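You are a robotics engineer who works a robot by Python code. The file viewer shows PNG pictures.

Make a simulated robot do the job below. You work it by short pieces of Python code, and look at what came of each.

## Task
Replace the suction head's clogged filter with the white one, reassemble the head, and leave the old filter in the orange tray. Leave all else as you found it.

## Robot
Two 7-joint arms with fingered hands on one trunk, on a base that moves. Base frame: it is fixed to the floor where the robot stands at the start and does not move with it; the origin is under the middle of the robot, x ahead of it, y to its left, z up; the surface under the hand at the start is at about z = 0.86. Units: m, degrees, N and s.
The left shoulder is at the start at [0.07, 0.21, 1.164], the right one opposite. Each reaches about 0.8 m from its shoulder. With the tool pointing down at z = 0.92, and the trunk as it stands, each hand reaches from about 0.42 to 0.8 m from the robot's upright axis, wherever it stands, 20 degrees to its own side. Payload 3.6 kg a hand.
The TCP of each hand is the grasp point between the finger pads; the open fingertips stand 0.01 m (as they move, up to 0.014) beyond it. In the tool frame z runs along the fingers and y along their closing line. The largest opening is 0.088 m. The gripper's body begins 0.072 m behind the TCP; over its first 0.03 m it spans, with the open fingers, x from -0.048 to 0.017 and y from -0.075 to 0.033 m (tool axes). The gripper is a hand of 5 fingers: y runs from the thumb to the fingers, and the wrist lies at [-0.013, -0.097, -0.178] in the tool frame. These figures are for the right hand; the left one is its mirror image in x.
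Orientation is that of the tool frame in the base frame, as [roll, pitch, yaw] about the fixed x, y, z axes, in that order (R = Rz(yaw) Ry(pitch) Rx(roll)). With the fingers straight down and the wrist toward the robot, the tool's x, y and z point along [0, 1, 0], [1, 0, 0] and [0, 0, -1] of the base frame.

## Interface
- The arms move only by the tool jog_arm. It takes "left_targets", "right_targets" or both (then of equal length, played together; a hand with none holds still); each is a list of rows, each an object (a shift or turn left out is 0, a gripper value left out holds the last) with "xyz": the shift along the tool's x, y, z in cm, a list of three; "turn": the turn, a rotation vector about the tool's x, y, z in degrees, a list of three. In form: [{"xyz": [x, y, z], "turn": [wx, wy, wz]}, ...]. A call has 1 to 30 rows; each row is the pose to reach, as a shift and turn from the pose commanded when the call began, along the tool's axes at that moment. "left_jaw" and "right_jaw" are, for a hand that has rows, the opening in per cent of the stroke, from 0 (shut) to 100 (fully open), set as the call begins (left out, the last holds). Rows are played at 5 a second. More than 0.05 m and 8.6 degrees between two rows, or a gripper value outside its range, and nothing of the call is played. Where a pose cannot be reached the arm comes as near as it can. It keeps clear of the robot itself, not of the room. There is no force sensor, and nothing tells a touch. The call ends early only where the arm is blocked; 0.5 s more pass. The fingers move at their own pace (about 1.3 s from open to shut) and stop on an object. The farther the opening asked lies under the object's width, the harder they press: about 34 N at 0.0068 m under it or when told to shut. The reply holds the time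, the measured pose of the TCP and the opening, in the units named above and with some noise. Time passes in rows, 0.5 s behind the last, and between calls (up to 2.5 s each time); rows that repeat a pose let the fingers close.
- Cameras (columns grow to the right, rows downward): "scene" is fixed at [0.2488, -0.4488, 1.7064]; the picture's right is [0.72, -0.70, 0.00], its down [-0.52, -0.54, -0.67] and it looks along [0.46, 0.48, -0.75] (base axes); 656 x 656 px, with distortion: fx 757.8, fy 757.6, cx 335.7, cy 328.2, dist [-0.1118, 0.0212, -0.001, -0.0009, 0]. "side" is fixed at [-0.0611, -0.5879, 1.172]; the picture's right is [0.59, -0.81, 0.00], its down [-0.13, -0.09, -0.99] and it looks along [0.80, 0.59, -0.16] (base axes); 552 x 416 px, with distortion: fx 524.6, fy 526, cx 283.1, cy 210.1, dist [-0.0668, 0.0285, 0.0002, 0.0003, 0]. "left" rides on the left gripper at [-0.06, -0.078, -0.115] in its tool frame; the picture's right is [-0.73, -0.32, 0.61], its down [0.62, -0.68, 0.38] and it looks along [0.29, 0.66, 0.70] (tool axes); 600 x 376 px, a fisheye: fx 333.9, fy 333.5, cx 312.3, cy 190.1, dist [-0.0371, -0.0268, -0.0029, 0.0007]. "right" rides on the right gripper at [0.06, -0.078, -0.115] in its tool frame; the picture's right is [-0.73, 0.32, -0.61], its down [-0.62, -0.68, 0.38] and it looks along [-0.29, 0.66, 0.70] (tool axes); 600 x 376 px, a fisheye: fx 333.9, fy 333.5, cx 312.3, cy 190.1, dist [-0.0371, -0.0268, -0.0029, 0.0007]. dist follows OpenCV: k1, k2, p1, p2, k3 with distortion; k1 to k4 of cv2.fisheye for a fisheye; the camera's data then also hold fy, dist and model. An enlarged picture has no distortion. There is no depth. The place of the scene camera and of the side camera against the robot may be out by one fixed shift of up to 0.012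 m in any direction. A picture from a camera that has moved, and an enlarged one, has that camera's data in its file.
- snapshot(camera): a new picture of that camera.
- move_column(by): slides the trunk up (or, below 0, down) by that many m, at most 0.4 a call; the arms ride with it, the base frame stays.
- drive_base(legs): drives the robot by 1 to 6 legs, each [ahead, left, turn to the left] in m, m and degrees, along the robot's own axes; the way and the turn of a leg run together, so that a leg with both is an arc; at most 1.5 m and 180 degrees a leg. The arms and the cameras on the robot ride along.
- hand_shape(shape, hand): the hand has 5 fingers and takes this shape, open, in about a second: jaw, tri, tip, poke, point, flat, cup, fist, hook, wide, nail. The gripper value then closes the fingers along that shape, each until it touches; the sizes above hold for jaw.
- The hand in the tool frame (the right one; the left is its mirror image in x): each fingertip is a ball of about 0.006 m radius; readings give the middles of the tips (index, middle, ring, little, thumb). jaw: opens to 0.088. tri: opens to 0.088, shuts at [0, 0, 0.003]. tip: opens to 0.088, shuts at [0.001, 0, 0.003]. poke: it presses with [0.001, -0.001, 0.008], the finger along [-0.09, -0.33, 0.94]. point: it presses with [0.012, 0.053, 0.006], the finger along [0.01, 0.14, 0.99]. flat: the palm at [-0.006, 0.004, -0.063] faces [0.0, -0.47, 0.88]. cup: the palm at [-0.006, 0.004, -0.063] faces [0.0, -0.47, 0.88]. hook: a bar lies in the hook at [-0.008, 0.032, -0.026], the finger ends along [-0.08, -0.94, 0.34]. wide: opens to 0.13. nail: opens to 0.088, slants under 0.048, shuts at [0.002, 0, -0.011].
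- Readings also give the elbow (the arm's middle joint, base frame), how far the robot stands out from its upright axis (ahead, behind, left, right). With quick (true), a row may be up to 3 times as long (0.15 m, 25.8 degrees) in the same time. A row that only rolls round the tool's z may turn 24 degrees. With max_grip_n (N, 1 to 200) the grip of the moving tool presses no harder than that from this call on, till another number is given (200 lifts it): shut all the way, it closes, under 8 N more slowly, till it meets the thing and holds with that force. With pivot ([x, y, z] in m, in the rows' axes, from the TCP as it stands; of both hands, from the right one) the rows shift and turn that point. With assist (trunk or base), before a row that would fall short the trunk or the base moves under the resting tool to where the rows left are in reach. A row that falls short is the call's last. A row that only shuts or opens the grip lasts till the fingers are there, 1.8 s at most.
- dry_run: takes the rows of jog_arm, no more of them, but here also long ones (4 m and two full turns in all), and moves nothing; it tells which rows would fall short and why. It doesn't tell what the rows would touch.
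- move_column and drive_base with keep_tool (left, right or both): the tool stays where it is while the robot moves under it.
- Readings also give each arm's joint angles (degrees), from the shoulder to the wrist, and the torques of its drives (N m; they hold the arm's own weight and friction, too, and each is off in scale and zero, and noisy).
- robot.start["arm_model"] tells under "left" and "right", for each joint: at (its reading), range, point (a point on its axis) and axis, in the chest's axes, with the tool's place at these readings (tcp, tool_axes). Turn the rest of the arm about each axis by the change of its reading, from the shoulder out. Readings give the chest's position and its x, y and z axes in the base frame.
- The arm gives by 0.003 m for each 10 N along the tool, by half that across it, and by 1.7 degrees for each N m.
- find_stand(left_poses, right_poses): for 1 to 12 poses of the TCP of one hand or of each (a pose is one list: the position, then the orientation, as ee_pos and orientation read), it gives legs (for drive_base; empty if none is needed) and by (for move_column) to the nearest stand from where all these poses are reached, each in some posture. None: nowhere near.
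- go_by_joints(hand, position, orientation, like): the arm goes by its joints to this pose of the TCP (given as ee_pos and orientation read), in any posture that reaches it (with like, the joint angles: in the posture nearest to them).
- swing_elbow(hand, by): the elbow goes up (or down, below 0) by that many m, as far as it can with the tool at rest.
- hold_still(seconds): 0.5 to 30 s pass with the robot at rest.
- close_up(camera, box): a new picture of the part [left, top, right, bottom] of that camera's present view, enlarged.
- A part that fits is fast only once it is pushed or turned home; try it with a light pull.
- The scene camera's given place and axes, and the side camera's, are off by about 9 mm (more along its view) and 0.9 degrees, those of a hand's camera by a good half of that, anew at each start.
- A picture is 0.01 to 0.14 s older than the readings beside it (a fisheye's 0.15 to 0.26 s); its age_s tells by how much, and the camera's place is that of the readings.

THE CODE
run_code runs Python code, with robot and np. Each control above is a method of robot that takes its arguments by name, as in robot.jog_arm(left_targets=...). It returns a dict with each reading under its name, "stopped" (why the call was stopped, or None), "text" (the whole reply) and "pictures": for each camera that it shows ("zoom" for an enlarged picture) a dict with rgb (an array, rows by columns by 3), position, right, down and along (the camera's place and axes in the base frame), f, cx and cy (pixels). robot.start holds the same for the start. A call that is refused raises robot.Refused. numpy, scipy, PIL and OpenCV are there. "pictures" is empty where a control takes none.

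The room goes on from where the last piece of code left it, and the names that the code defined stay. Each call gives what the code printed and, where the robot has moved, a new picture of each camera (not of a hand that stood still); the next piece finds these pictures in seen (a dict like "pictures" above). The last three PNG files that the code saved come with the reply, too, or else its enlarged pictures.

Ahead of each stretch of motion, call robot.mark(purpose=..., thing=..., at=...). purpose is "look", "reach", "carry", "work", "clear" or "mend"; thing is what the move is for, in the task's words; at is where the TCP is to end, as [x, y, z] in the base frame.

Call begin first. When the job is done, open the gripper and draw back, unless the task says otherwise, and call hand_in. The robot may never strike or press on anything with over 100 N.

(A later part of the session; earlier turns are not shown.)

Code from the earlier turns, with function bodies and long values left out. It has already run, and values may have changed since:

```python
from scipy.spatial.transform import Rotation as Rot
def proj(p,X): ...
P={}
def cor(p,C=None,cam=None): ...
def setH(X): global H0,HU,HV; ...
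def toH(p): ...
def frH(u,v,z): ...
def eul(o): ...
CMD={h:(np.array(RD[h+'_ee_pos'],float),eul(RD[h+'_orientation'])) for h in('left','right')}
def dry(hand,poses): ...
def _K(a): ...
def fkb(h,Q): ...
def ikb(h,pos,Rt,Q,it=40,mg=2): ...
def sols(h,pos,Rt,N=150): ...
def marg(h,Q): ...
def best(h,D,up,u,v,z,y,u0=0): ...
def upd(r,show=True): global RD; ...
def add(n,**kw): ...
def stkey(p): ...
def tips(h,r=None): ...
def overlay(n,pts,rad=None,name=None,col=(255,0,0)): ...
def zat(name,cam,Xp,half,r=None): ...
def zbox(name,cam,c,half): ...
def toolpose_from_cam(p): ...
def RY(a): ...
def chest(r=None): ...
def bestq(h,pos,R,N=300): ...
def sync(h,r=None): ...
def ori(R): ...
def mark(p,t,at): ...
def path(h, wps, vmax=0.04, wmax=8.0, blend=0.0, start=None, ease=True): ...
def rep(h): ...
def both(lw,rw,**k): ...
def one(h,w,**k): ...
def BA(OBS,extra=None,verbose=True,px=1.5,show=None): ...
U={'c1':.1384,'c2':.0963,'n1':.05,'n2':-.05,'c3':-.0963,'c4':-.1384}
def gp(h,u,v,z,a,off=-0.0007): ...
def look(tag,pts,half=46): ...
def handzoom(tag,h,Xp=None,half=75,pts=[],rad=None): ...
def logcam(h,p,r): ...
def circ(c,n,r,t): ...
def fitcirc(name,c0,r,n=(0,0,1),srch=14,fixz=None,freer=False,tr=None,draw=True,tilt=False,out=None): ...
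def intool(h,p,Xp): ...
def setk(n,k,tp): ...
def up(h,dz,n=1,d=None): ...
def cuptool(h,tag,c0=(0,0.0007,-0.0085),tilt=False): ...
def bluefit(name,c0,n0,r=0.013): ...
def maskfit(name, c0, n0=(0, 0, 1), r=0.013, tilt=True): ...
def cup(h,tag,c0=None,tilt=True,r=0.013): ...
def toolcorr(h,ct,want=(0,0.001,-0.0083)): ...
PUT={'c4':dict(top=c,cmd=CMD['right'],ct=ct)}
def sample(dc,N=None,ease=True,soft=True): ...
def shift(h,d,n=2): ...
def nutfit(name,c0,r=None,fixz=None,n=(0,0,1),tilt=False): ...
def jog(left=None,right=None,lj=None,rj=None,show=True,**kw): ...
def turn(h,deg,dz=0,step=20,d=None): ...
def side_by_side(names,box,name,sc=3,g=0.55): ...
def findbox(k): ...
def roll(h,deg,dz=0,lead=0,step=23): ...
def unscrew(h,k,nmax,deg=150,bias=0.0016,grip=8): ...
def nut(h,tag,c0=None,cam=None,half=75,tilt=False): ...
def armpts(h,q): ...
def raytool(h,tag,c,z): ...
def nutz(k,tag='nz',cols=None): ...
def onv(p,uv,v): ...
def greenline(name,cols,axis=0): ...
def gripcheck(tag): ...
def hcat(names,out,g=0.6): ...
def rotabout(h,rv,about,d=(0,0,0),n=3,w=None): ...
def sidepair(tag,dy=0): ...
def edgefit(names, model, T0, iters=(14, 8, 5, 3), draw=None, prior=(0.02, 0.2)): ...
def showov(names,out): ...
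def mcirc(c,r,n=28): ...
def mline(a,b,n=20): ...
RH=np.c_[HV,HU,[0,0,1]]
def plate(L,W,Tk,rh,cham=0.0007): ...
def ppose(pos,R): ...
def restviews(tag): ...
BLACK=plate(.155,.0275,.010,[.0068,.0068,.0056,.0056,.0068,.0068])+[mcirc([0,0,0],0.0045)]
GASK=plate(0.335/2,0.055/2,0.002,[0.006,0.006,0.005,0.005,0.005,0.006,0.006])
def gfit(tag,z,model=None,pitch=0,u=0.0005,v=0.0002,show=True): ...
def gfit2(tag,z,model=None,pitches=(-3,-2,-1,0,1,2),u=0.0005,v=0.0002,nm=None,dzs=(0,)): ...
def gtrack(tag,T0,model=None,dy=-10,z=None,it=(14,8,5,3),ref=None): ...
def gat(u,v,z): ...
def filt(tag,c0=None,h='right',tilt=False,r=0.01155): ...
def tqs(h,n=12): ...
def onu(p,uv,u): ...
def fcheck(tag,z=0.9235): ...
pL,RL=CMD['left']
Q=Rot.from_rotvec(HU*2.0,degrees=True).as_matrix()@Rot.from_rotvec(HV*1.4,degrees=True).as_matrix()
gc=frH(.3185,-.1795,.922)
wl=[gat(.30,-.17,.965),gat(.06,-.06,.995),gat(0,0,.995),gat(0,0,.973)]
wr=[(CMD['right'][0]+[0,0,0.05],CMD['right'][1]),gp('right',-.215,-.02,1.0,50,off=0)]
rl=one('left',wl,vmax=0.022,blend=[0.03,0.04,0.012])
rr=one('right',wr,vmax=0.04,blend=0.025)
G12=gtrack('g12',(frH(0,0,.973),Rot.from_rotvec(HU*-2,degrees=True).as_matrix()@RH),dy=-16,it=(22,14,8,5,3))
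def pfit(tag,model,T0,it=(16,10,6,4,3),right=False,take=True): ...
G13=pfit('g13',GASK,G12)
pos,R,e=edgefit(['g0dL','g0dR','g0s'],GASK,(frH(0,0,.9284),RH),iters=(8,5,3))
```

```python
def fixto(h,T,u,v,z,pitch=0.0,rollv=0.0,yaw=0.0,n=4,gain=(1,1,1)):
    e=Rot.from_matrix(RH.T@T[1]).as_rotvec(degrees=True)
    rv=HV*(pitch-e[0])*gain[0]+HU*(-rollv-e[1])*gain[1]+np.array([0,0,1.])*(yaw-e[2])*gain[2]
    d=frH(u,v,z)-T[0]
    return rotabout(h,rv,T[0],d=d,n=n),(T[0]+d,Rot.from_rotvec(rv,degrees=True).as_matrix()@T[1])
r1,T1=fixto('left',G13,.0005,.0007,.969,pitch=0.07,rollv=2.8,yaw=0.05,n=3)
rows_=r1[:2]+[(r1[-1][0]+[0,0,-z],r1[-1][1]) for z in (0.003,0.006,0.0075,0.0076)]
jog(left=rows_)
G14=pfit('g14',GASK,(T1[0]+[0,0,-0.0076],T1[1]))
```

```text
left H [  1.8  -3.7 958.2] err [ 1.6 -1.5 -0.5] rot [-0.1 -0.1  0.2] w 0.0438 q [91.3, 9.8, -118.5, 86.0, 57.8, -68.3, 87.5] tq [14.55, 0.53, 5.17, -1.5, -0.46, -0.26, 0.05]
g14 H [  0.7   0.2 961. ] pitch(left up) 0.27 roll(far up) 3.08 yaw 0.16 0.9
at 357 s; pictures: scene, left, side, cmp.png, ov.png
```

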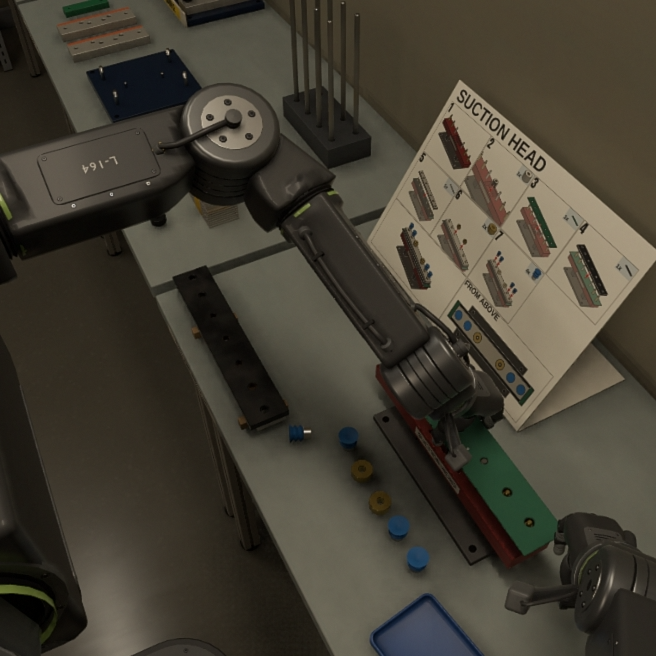

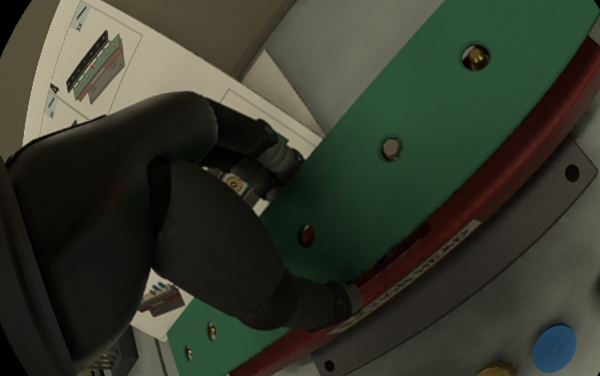

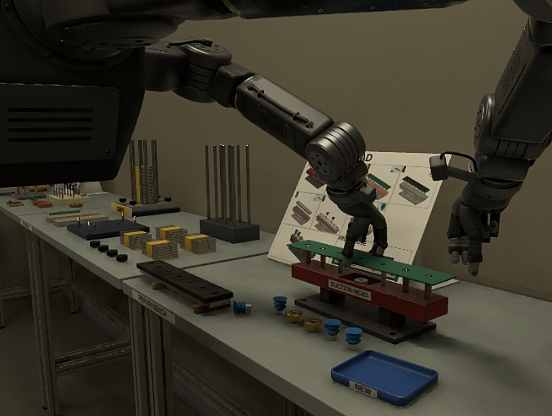

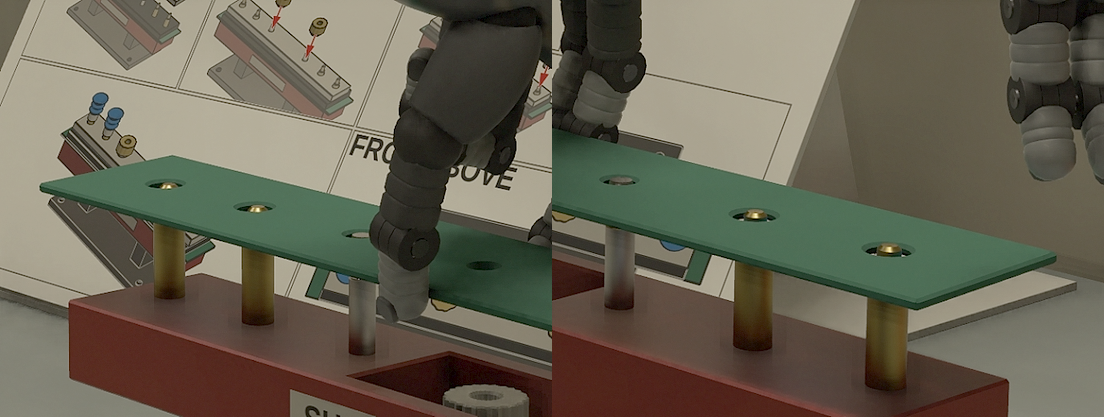

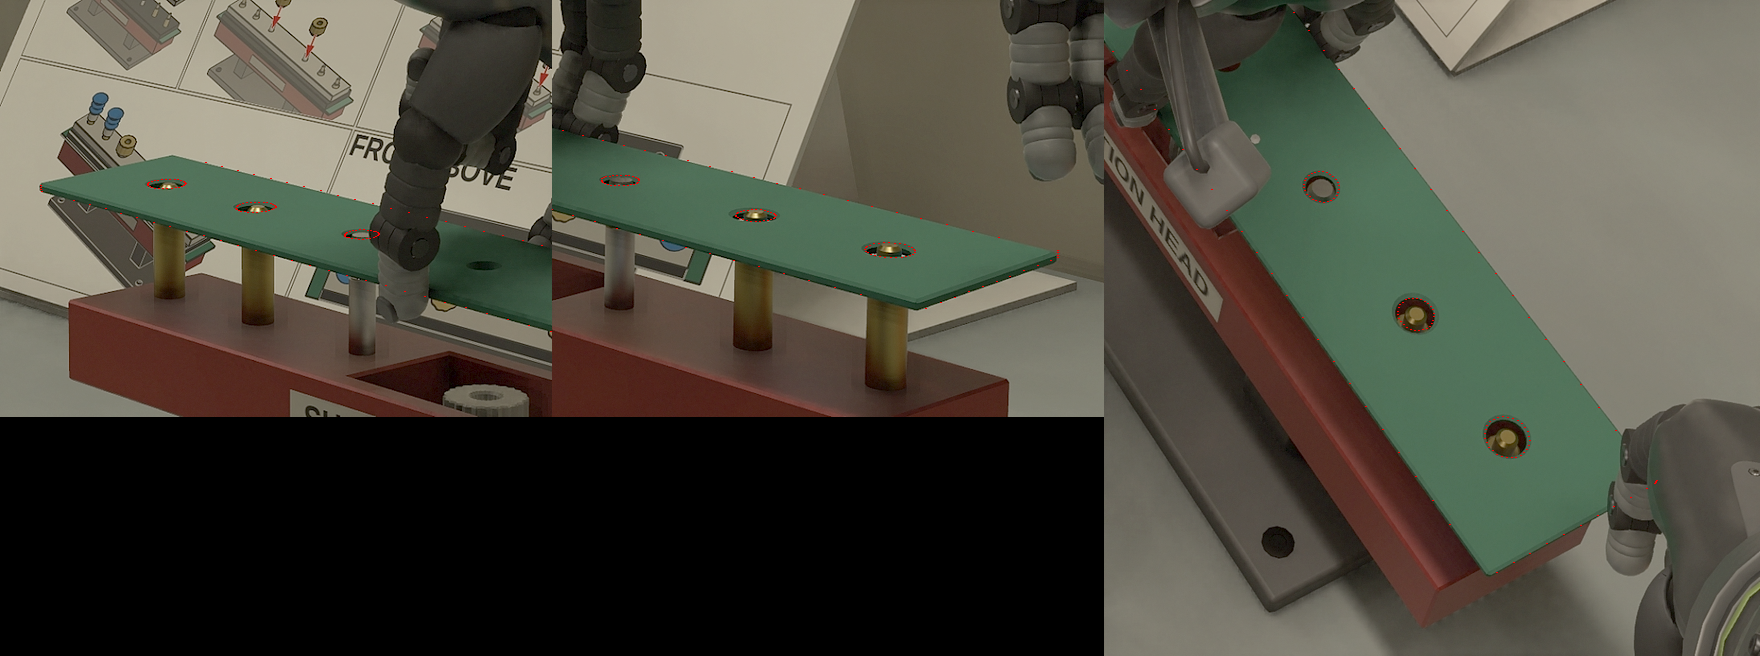

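```python
r1,T1=fixto('left',G14,.0005,.0005,.960,pitch=0.1,rollv=3.0,yaw=0.06,n=1)
pe,Re=r1[-1]
jog(left=[(pe+[0,0,-z],Re) for z in (0,0.002,0.004,0.006,0.009,0.0125,0.016,0.0175,0.0176)])
G15=pfit('g15',GASK,(T1[0]+[0,0,-0.0176],T1[1])); print([(toH(x)*1000).round(1) for x in tips('left')[[0,1,4]]])
```

```text
left H [  0.6  -2.6 940.8] err [ 0.7 -0.6  0.7] rot [ 0.  -0.2  0.2] w 0.0438 q [89.0, 9.1, -119.0, 83.9, 56.1, -67.2, 87.9] tq [13.12, -0.2, 4.86, -2.01, -0.44, -0.13, 0.05]
g15 H [  0.4   0.2 943.9] pitch(left up) 0.38 roll(far up) 3.90 yaw 0.01 0.53
[array([ -4.5,  26.2, 933.5]), array([  8.8,  24.2, 936.8]), array([  0.4, -30.6, 941.6])]
at 359 s; pictures: scene, left, side, cmp.png, ov.png
```

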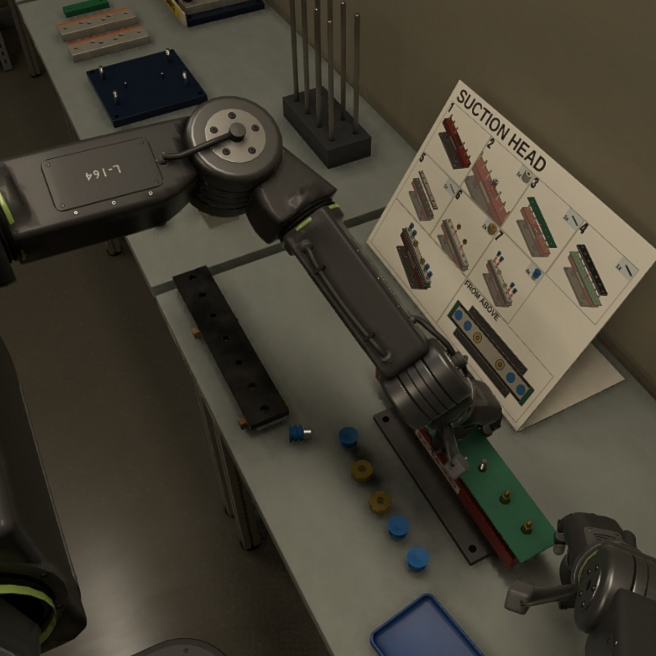

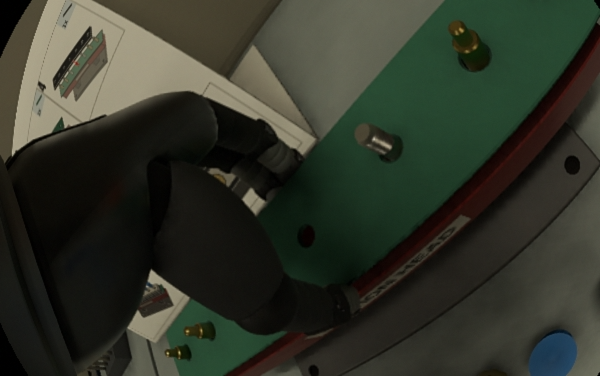

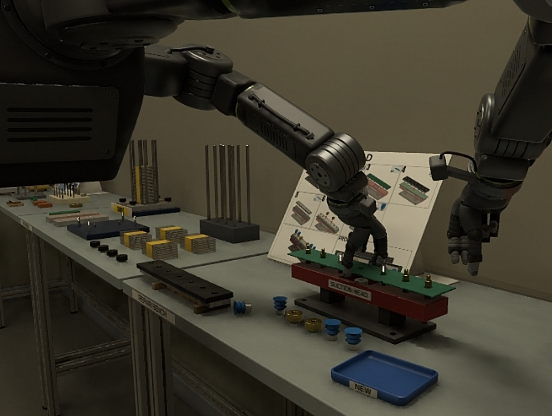

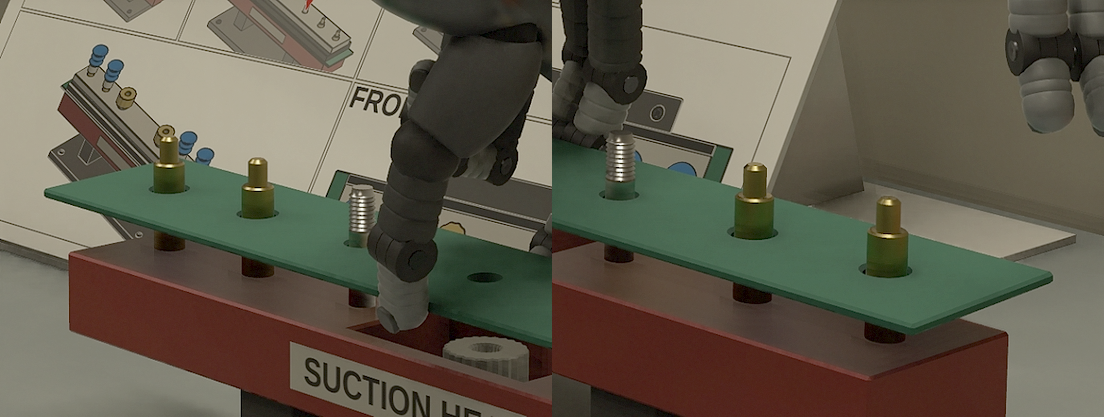

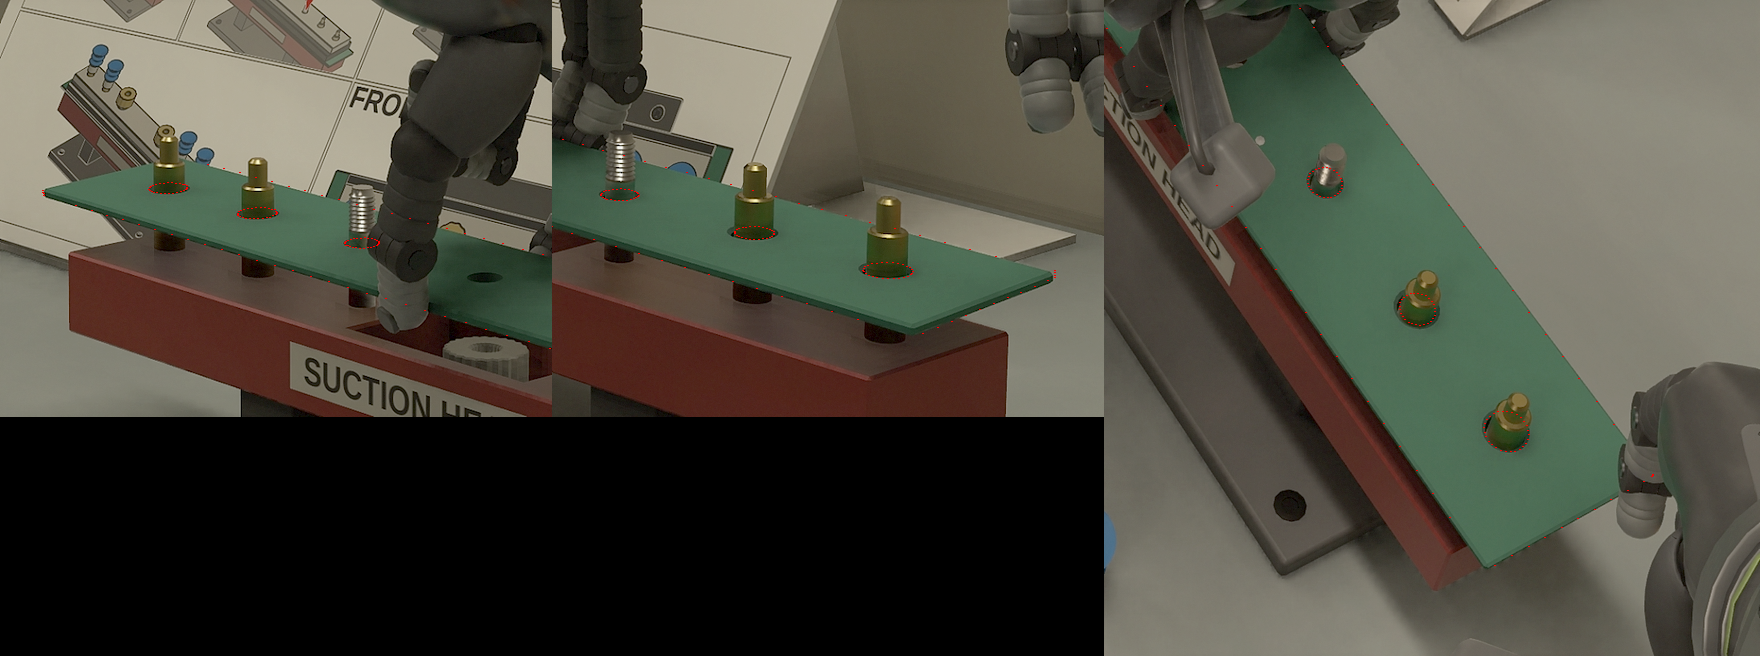

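```python
c0=CMD['left'][0]
jog(left=rotabout('left',HU*-5.0+HV*-2.0,c0,d=HV*0.0022+np.array([0,0,-0.0085]),n=5,w=[0.05,0.3,0.65,0.97,1]),lj=58)
G16=pfit('g16',GASK,(frH(.0004,.0004,.932),RH)); print([(toH(x)*1000).round(1) for x in tips('left')[[0,1,4]]])
```

```text
left H [  0.7  -1.  932.8] err [ 0.7 -1.3  1.2] rot [-0.2 -0.2  0. ] w 0.0533 q [87.7, 10.2, -120.2, 86.5, 48.0, -66.1, 94.9] tq [12.71, -0.45, 4.28, -0.86, -0.24, -0.08, 0.12]
g16 H [  1.    1.  934.5] pitch(left up) 0.11 roll(far up) 15.93 yaw 0.06 0.95
[array([ -6.9,  35.1, 927.9]), array([  9. ,  29.8, 931. ]), array([  0.7, -33.2, 931.2])]
at 360 s; pictures: scene, left, side, cmp.png, ov.png
```

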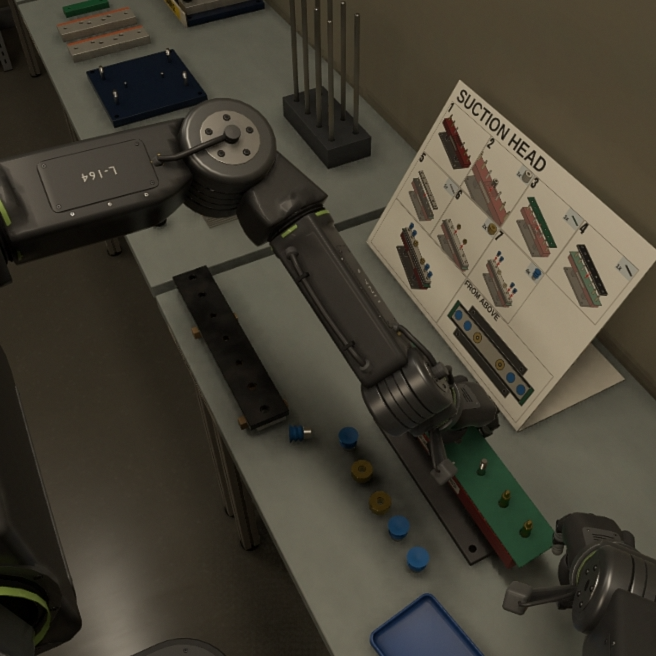

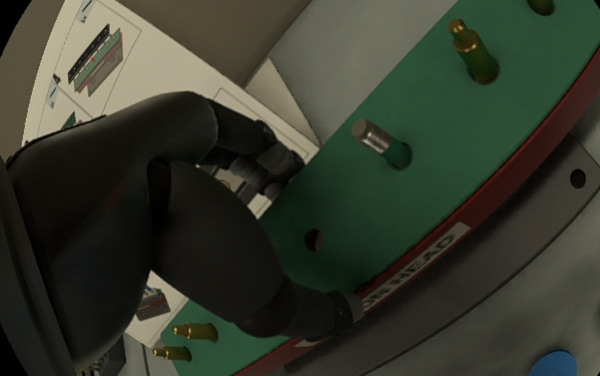

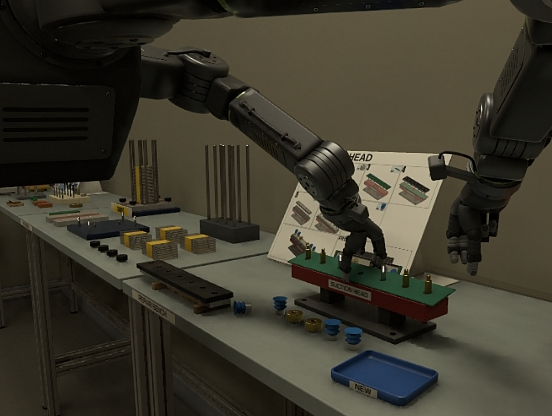

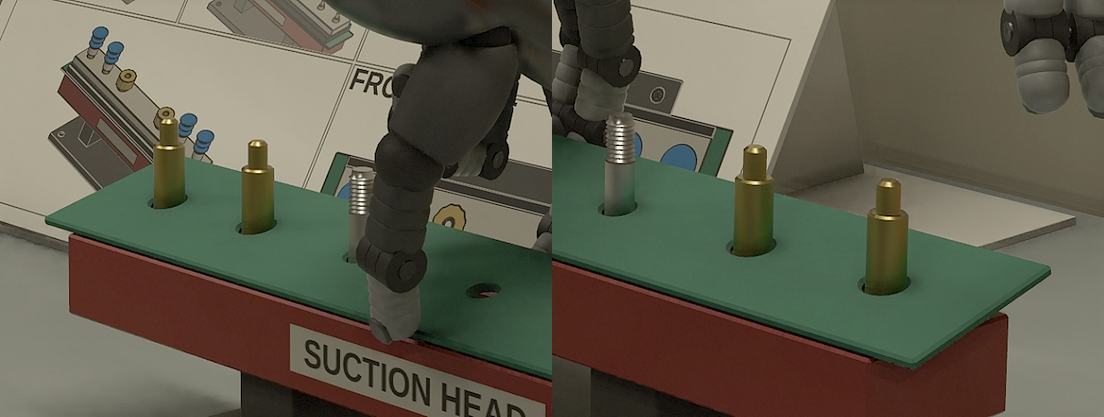

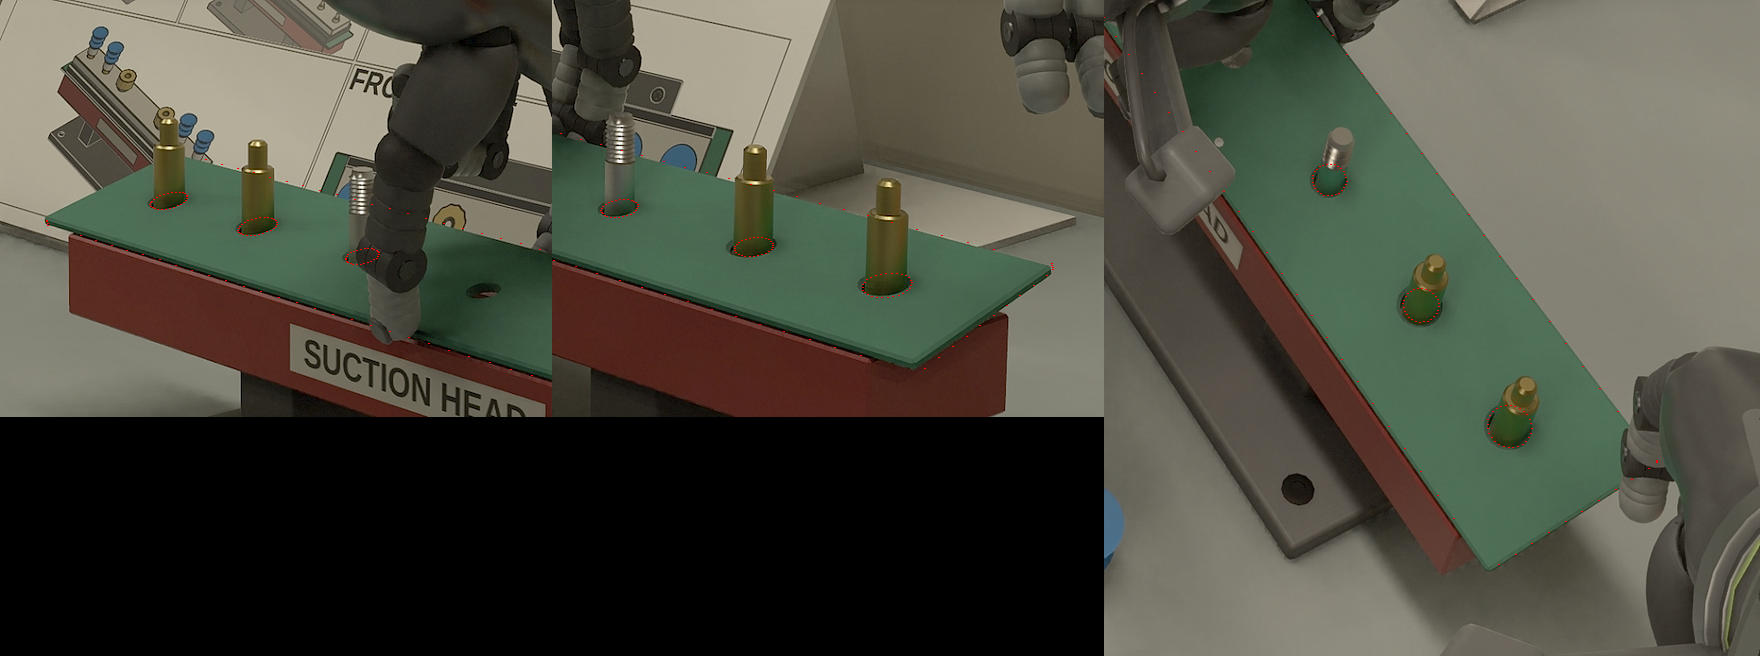

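```python
p0,R0=CMD['left']
mark('clear','gasket',p0+[0,0,0.06])
jog(left=[(p0+HV*0.001,R0),(p0+HV*0.002,R0),(p0+HV*0.002,R0),(p0+HV*0.002+[0,0,0.008],R0),(p0+HV*0.002+[0,0,0.025],R0)],lj=76)
G17=pfit('g17',GASK,(frH(.0004,.0004,.9284),RH))
restviews('b8')
pos,R,e=edgefit(['b8s','b8d'],BLACK,(frH(.3185,-.1795,.8934),RH)); print(ppose(pos,R),e); B8=(pos,R)
print(toH(PUT['black']['cmd'][0]),Rot.from_matrix(PUT['black']['cmd'][1]@RY(0).T).as_rotvec(degrees=True))
```

```text
left H [  2.2   0.9 955.4] err [ 2.2 -1.3 -1.2] rot [0.  0.1 0.1] w 0.0662 q [91.0, 11.0, -119.6, 88.9, 51.0, -67.2, 93.8] tq [13.96, 0.23, 5.2, -1.34, -0.46, -0.21, 0.06]
g17 H [  0.7   0.9 928.5] pitch(left up) 0.10 roll(far up) 1.72 yaw 0.14 0.51
H [ 317.7 -180.1  893.4] pitch(left up) -0.05 roll(far up) 0.18 yaw -0.02 0.515891534529928
[ 0.3165 -0.1802  0.8895] [ 1.5373 -0.4435  0.    ]
at 362 s; pictures: scene, left, side, cmp.png, ov.png
```

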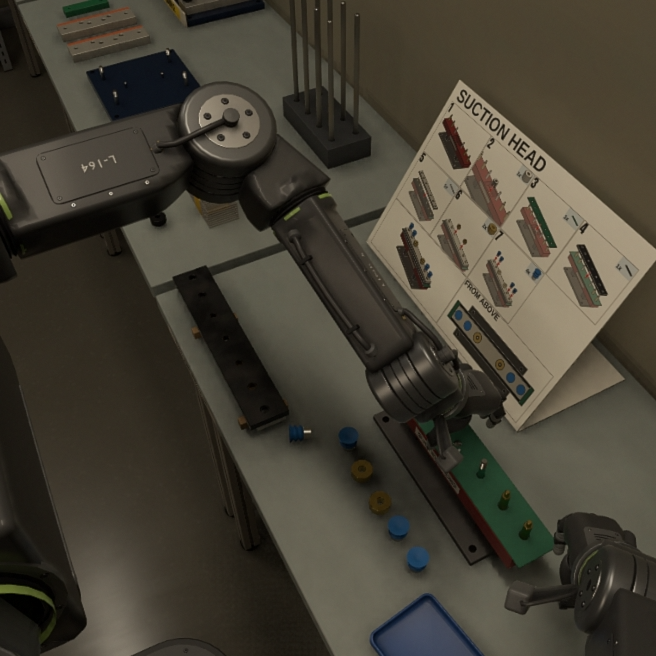

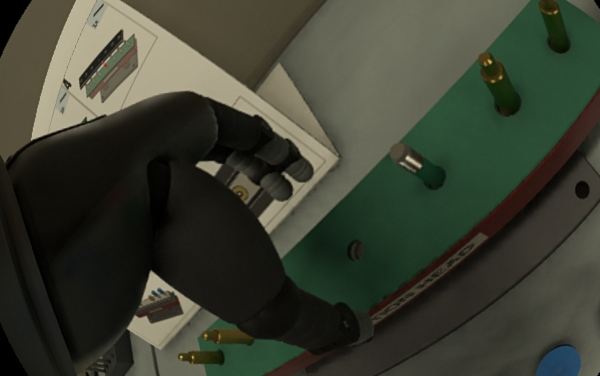

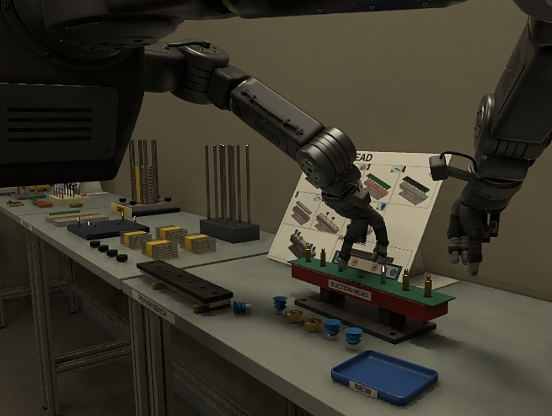

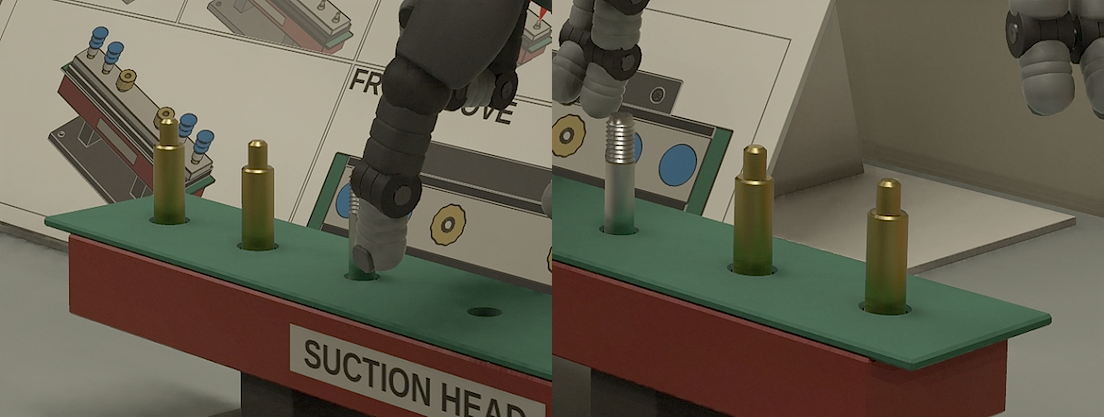

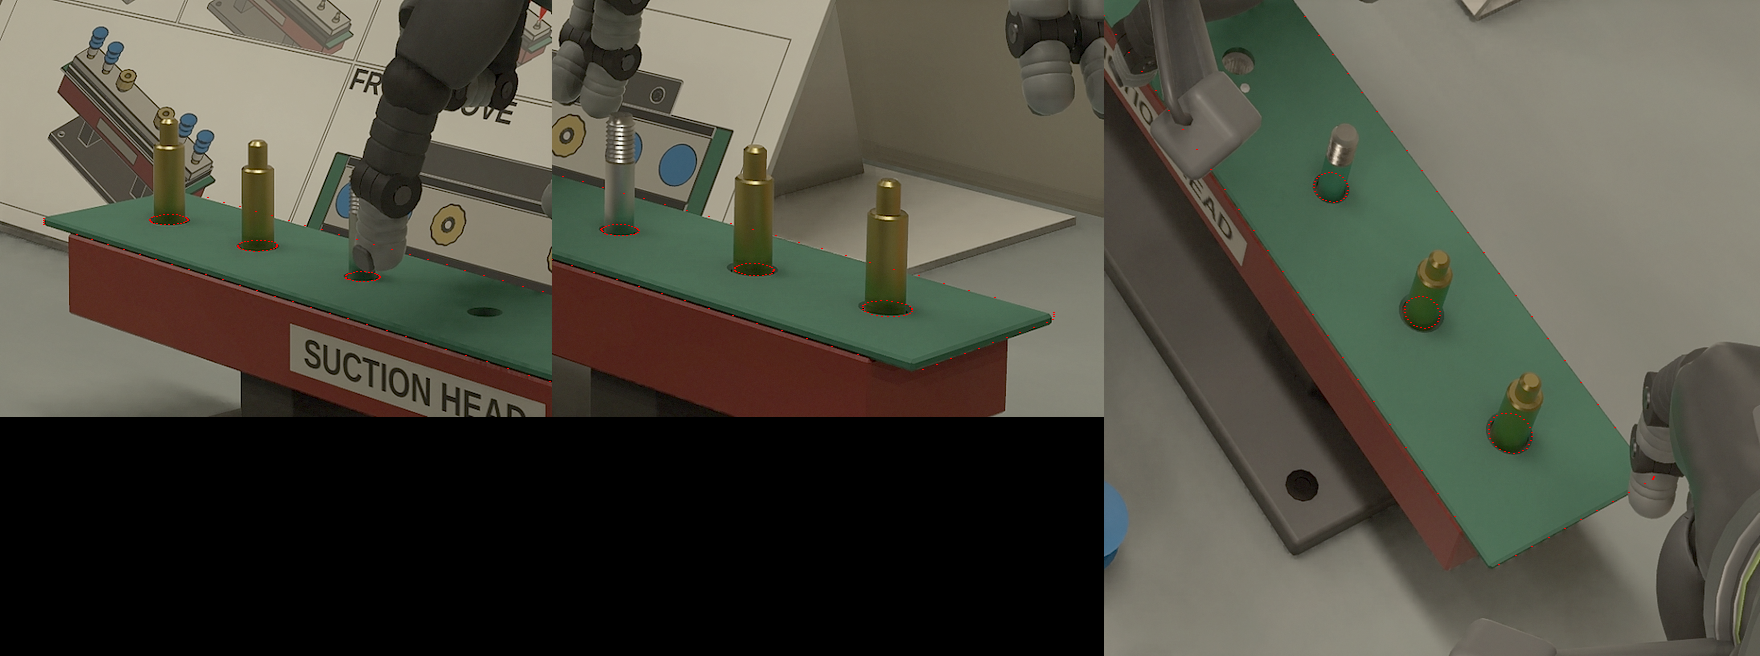

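```python
p0,R0=CMD['left']; Rb=RY(0)
gb=(frH(.3177,-.1807,.8917),Rb)
mark('reach','black plate',gb[0])
w=[(p0+[0,0,0.04],R0),(frH(.10,-.07,1.0),Rb),(frH(.3177,-.1807,.96),Rb),gb]
rows_=one('left',w,vmax=0.038,blend=[0.02,0.04,0.03]); 
rows_=rows_[:-2]+[((rows_[-3][0]+gb[0])/2,Rb),(gb[0]+[0,0,0.002],Rb),gb]
print(len(rows_))
jog(left=rows_,lj=72)
print([(toH(x)*1000).round(1) for x in tips('left')[[0,1,4]]])
zat('b9t','side',tips('left')[[0,4]].mean(0),45); overlay('b9t',tips('left')[[0,1,4]],0.006)
```

```text
16
left H [ 319.  -182.7  891.5] err [ 1.3 -2.  -0.2] rot [-0.  -0.1  0.1] w 0.0646 q [81.7, 84.1, -130.2, 126.1, 6.8, -40.8, 89.0] tq [3.86, 0.68, 4.1, 1.1, -0.43, -0.06, 0.13]
[array([ 312.3, -143.9,  888.5]), array([ 325.9, -145.8,  888.4]), array([ 319.4, -220.4,  888.5])]
at 367 s; pictures: scene, left, side, b9t.png
```

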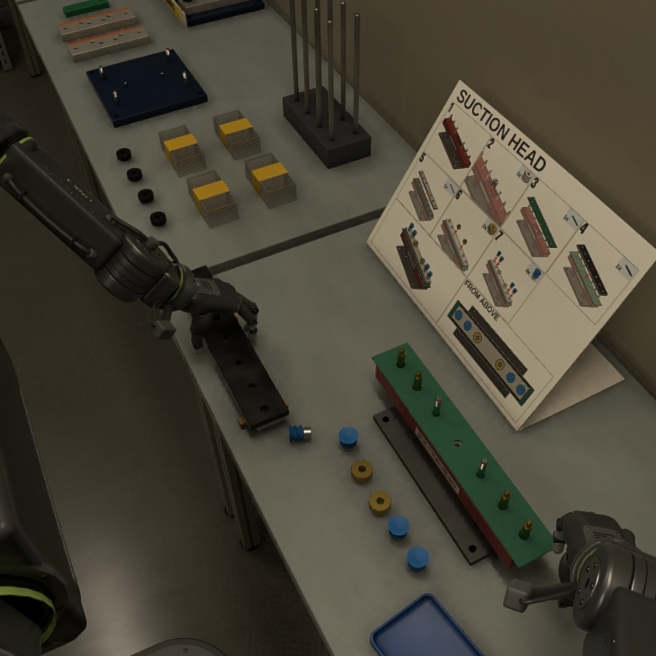

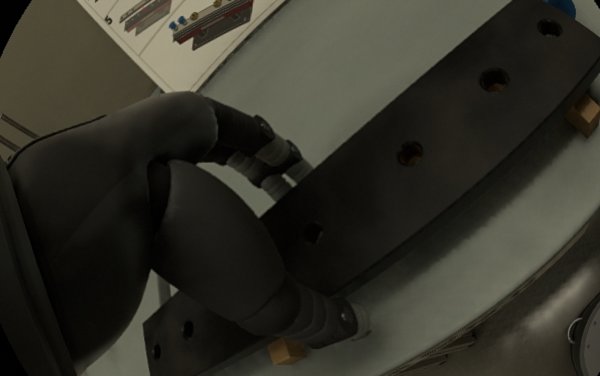

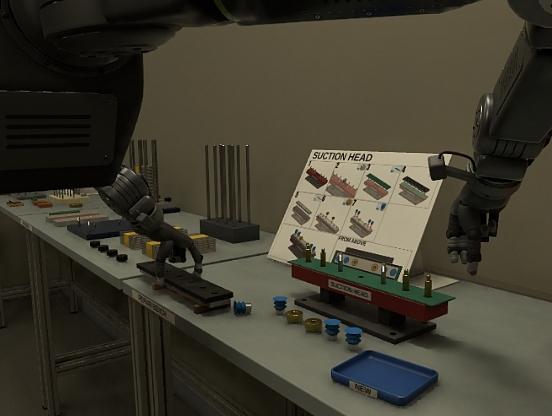

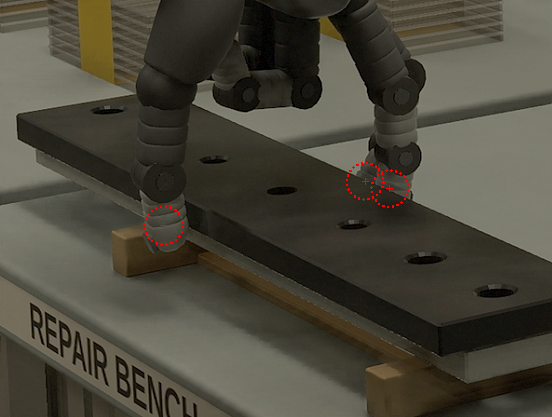

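```python
jog(left=[(CMD['left'][0]+HV*0.0008-HU*0.0004,Rb)]*4,lj=38,max_grip_n=26)
mark('carry','black plate',frH(0,0,.937))
jog(left=shift('left',[0,0,0.012],5))
restviews('b10')
pos,R,e=edgefit(['b10s','b10d'],BLACK,(frH(.3177,-.1801,.9045),RH),iters=(18,12,8,5,3)); print(ppose(pos,R),e); showov(['b10s','b10d'],'ov'); B10=(pos,R)
print([(toH(x)*1000).round(1) for x in tips('left')[[0,1,4]]])
```

```text
left H [ 316.9 -181.   891.4] err [-0.4 -1.1 -0.3] rot [-0.1 -0.2 -0.1] w 0.0364 q [81.7, 83.9, -130.1, 126.0, 6.9, -40.8, 89.0] tq [2.41, 1.25, 2.47, 0.22, -0.03, -0.16, 0.1]
left H [ 316.8 -180.9  901.6] err [-0.5 -1.  -2.1] rot [-0.1 -0.2  0.1] w 0.0387 q [83.1, 85.5, -129.2, 127.5, 10.3, -41.4, 85.5] tq [4.67, 1.3, 4.79, 1.15, -0.56, 0.1, 0.12]
H [ 318.2 -181.5  902.5] pitch(left up) -0.09 roll(far up) 0.03 yaw -0.44 0.5261967756542996
[array([ 308.4, -155.5,  897.7]), array([ 325. , -155.4,  897.4]), array([ 316.9, -211. ,  898.1])]
at 371 s; pictures: scene, left, side, ov.png
```

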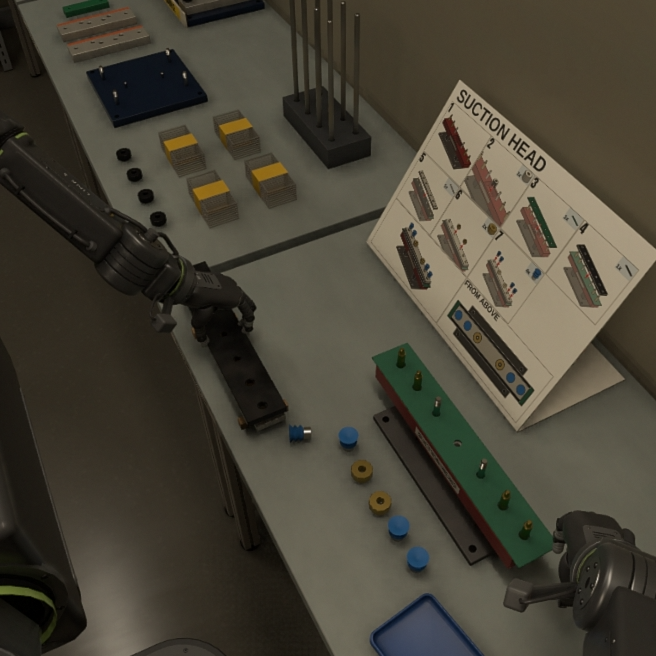

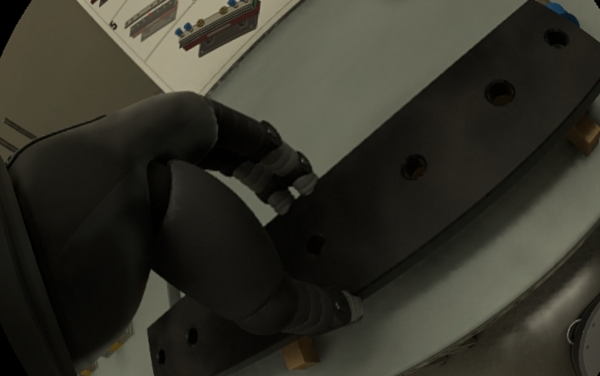

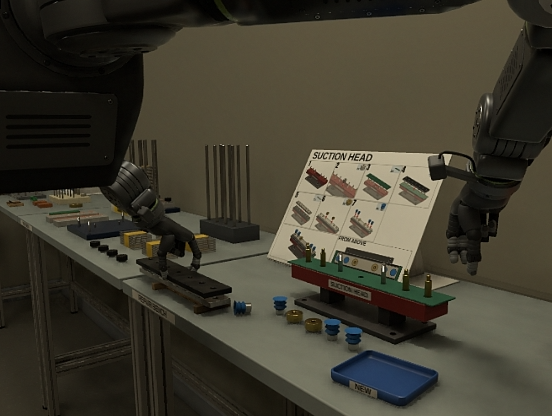

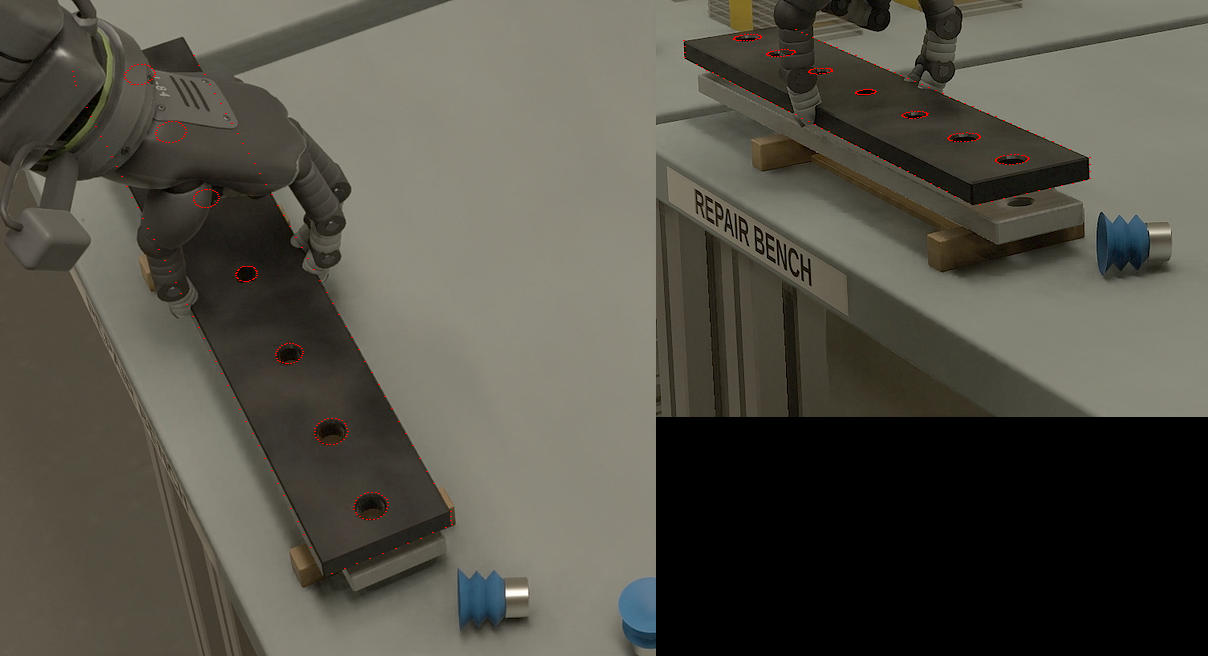

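```python
pL,RL=CMD['left']
Q=Rot.from_euler('z',0.44,degrees=True).as_matrix()
GOFF=Q@(pL-B10[0]); RG=Q@RL
wl=[gat(.31,-.175,.96),gat(.06,-.07,1.0),gat(0,0,1.0),gat(0,0,.978)]
rl=one('left',wl,vmax=0.024,blend=[0.03,0.04,0.012]); print(len(rl),dry('left',rl)['text'][:30])
jog(left=rl)
B11=pfit('b11',BLACK,(frH(0,0,.978),RH),it=(22,14,8,5,3))
print([k for k in P if k.endswith('dL')])
```

```text
21 every row is in reach
left fin
left H [ -0.6   0.1 979.2] err [ 0.3 -1.5  0. ] rot [-0.  -0.1  0.2] w 0.0401 q [88.5, 19.6, -110.9, 96.0, 45.9, -66.5, 94.3] tq [14.55, 0.12, 6.43, -1.16, -0.71, -0.02, 0.1]
b11 H [ -1.   -2.  978.8] pitch(left up) -0.63 roll(far up) 0.14 yaw 1.35 0.52
['stk_dL', 'k3dL', 'k4dL', 'k5dL', 'k6dL', 'k7dL', 'k9dL', 'k11dL', 'k12dL', 'k13dL', 'k14dL', 'k15dL', 'b1dL', 'b2dL', 'b3dL', 'b4dL', 'g0dL', 'g1dL', 'g2dL', 'g3dL', 'g4dL', 'g5dL', 'g6dL', 'g7dL', 'g8dL', 'g9dL', 'g12dL', 'g13dL', 'g14dL', 'g15dL', 'g16dL', 'g17dL', 'b11dL']
at 376 s; pictures: scene, left, side, cmp.png, ov.png
```

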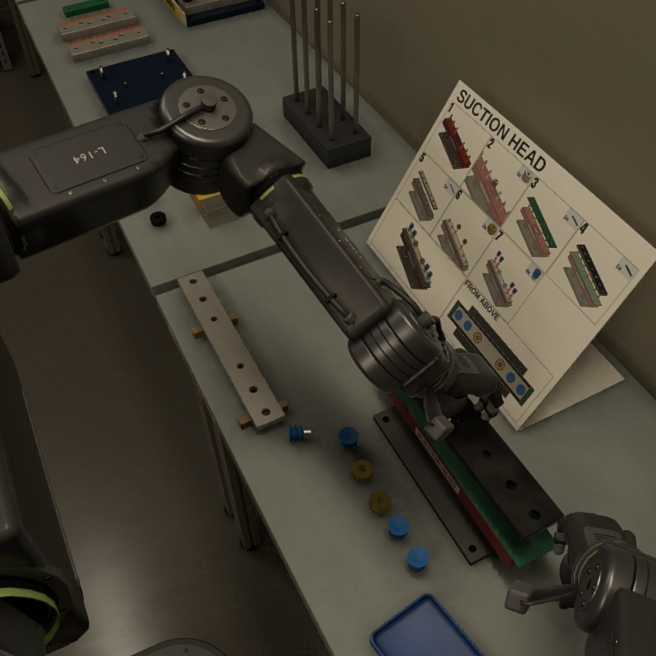

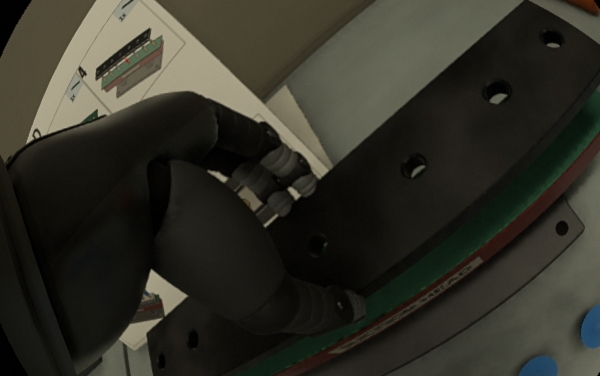

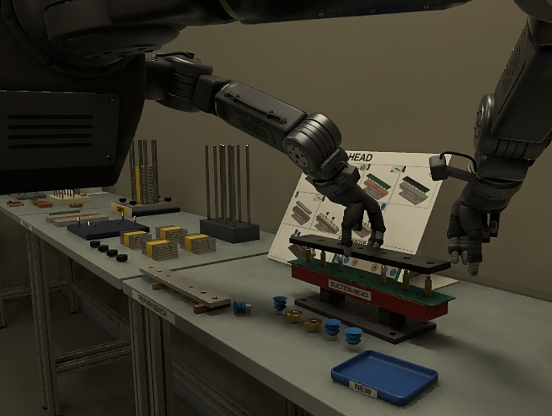

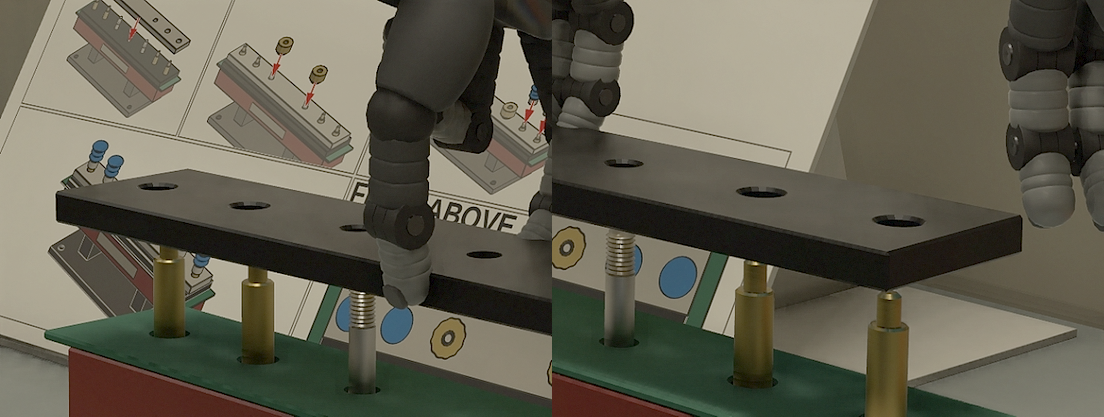

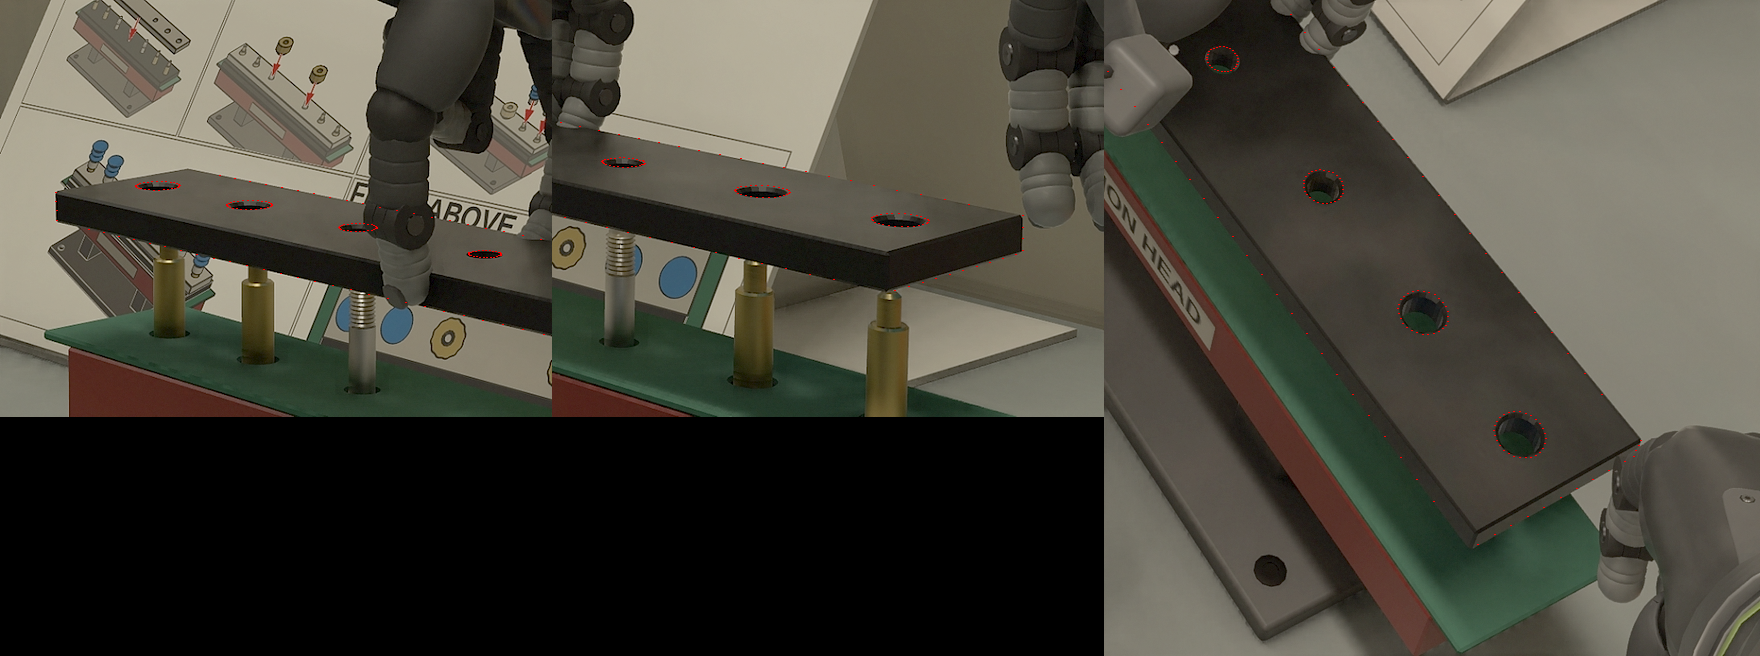

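```python
pos,R,e=edgefit(['b1dL','b1dR'],BLACK,(frH(0,0,.9384),RH),iters=(8,5,3)); print('side-only ref',ppose(pos,R))
r1,T1=fixto('left',B11,.0003,.0003,.9738,pitch=0.0,rollv=0.0,yaw=0.05,n=4)
jog(left=r1)
B12=pfit('b12',BLACK,T1)
```

```text
side-only ref H [  4.1   3.8 937.4] pitch(left up) 0.12 roll(far up) 0.62 yaw 0.27
left H [ -0.    3.8 974.2] err [-0.4 -0.1  0.1] rot [ 0.1 -0.4  0.1] w 0.035 q [88.1, 19.5, -111.2, 95.1, 45.4, -65.3, 92.7] tq [14.37, -0.52, 6.44, -1.01, -0.7, -0.02, 0.12]
b12 H [ -1.1   2.1 973.1] pitch(left up) -2.15 roll(far up) 0.43 yaw -3.76 0.48
at 378 s; pictures: scene, left, side, cmp.png, ov.png
```

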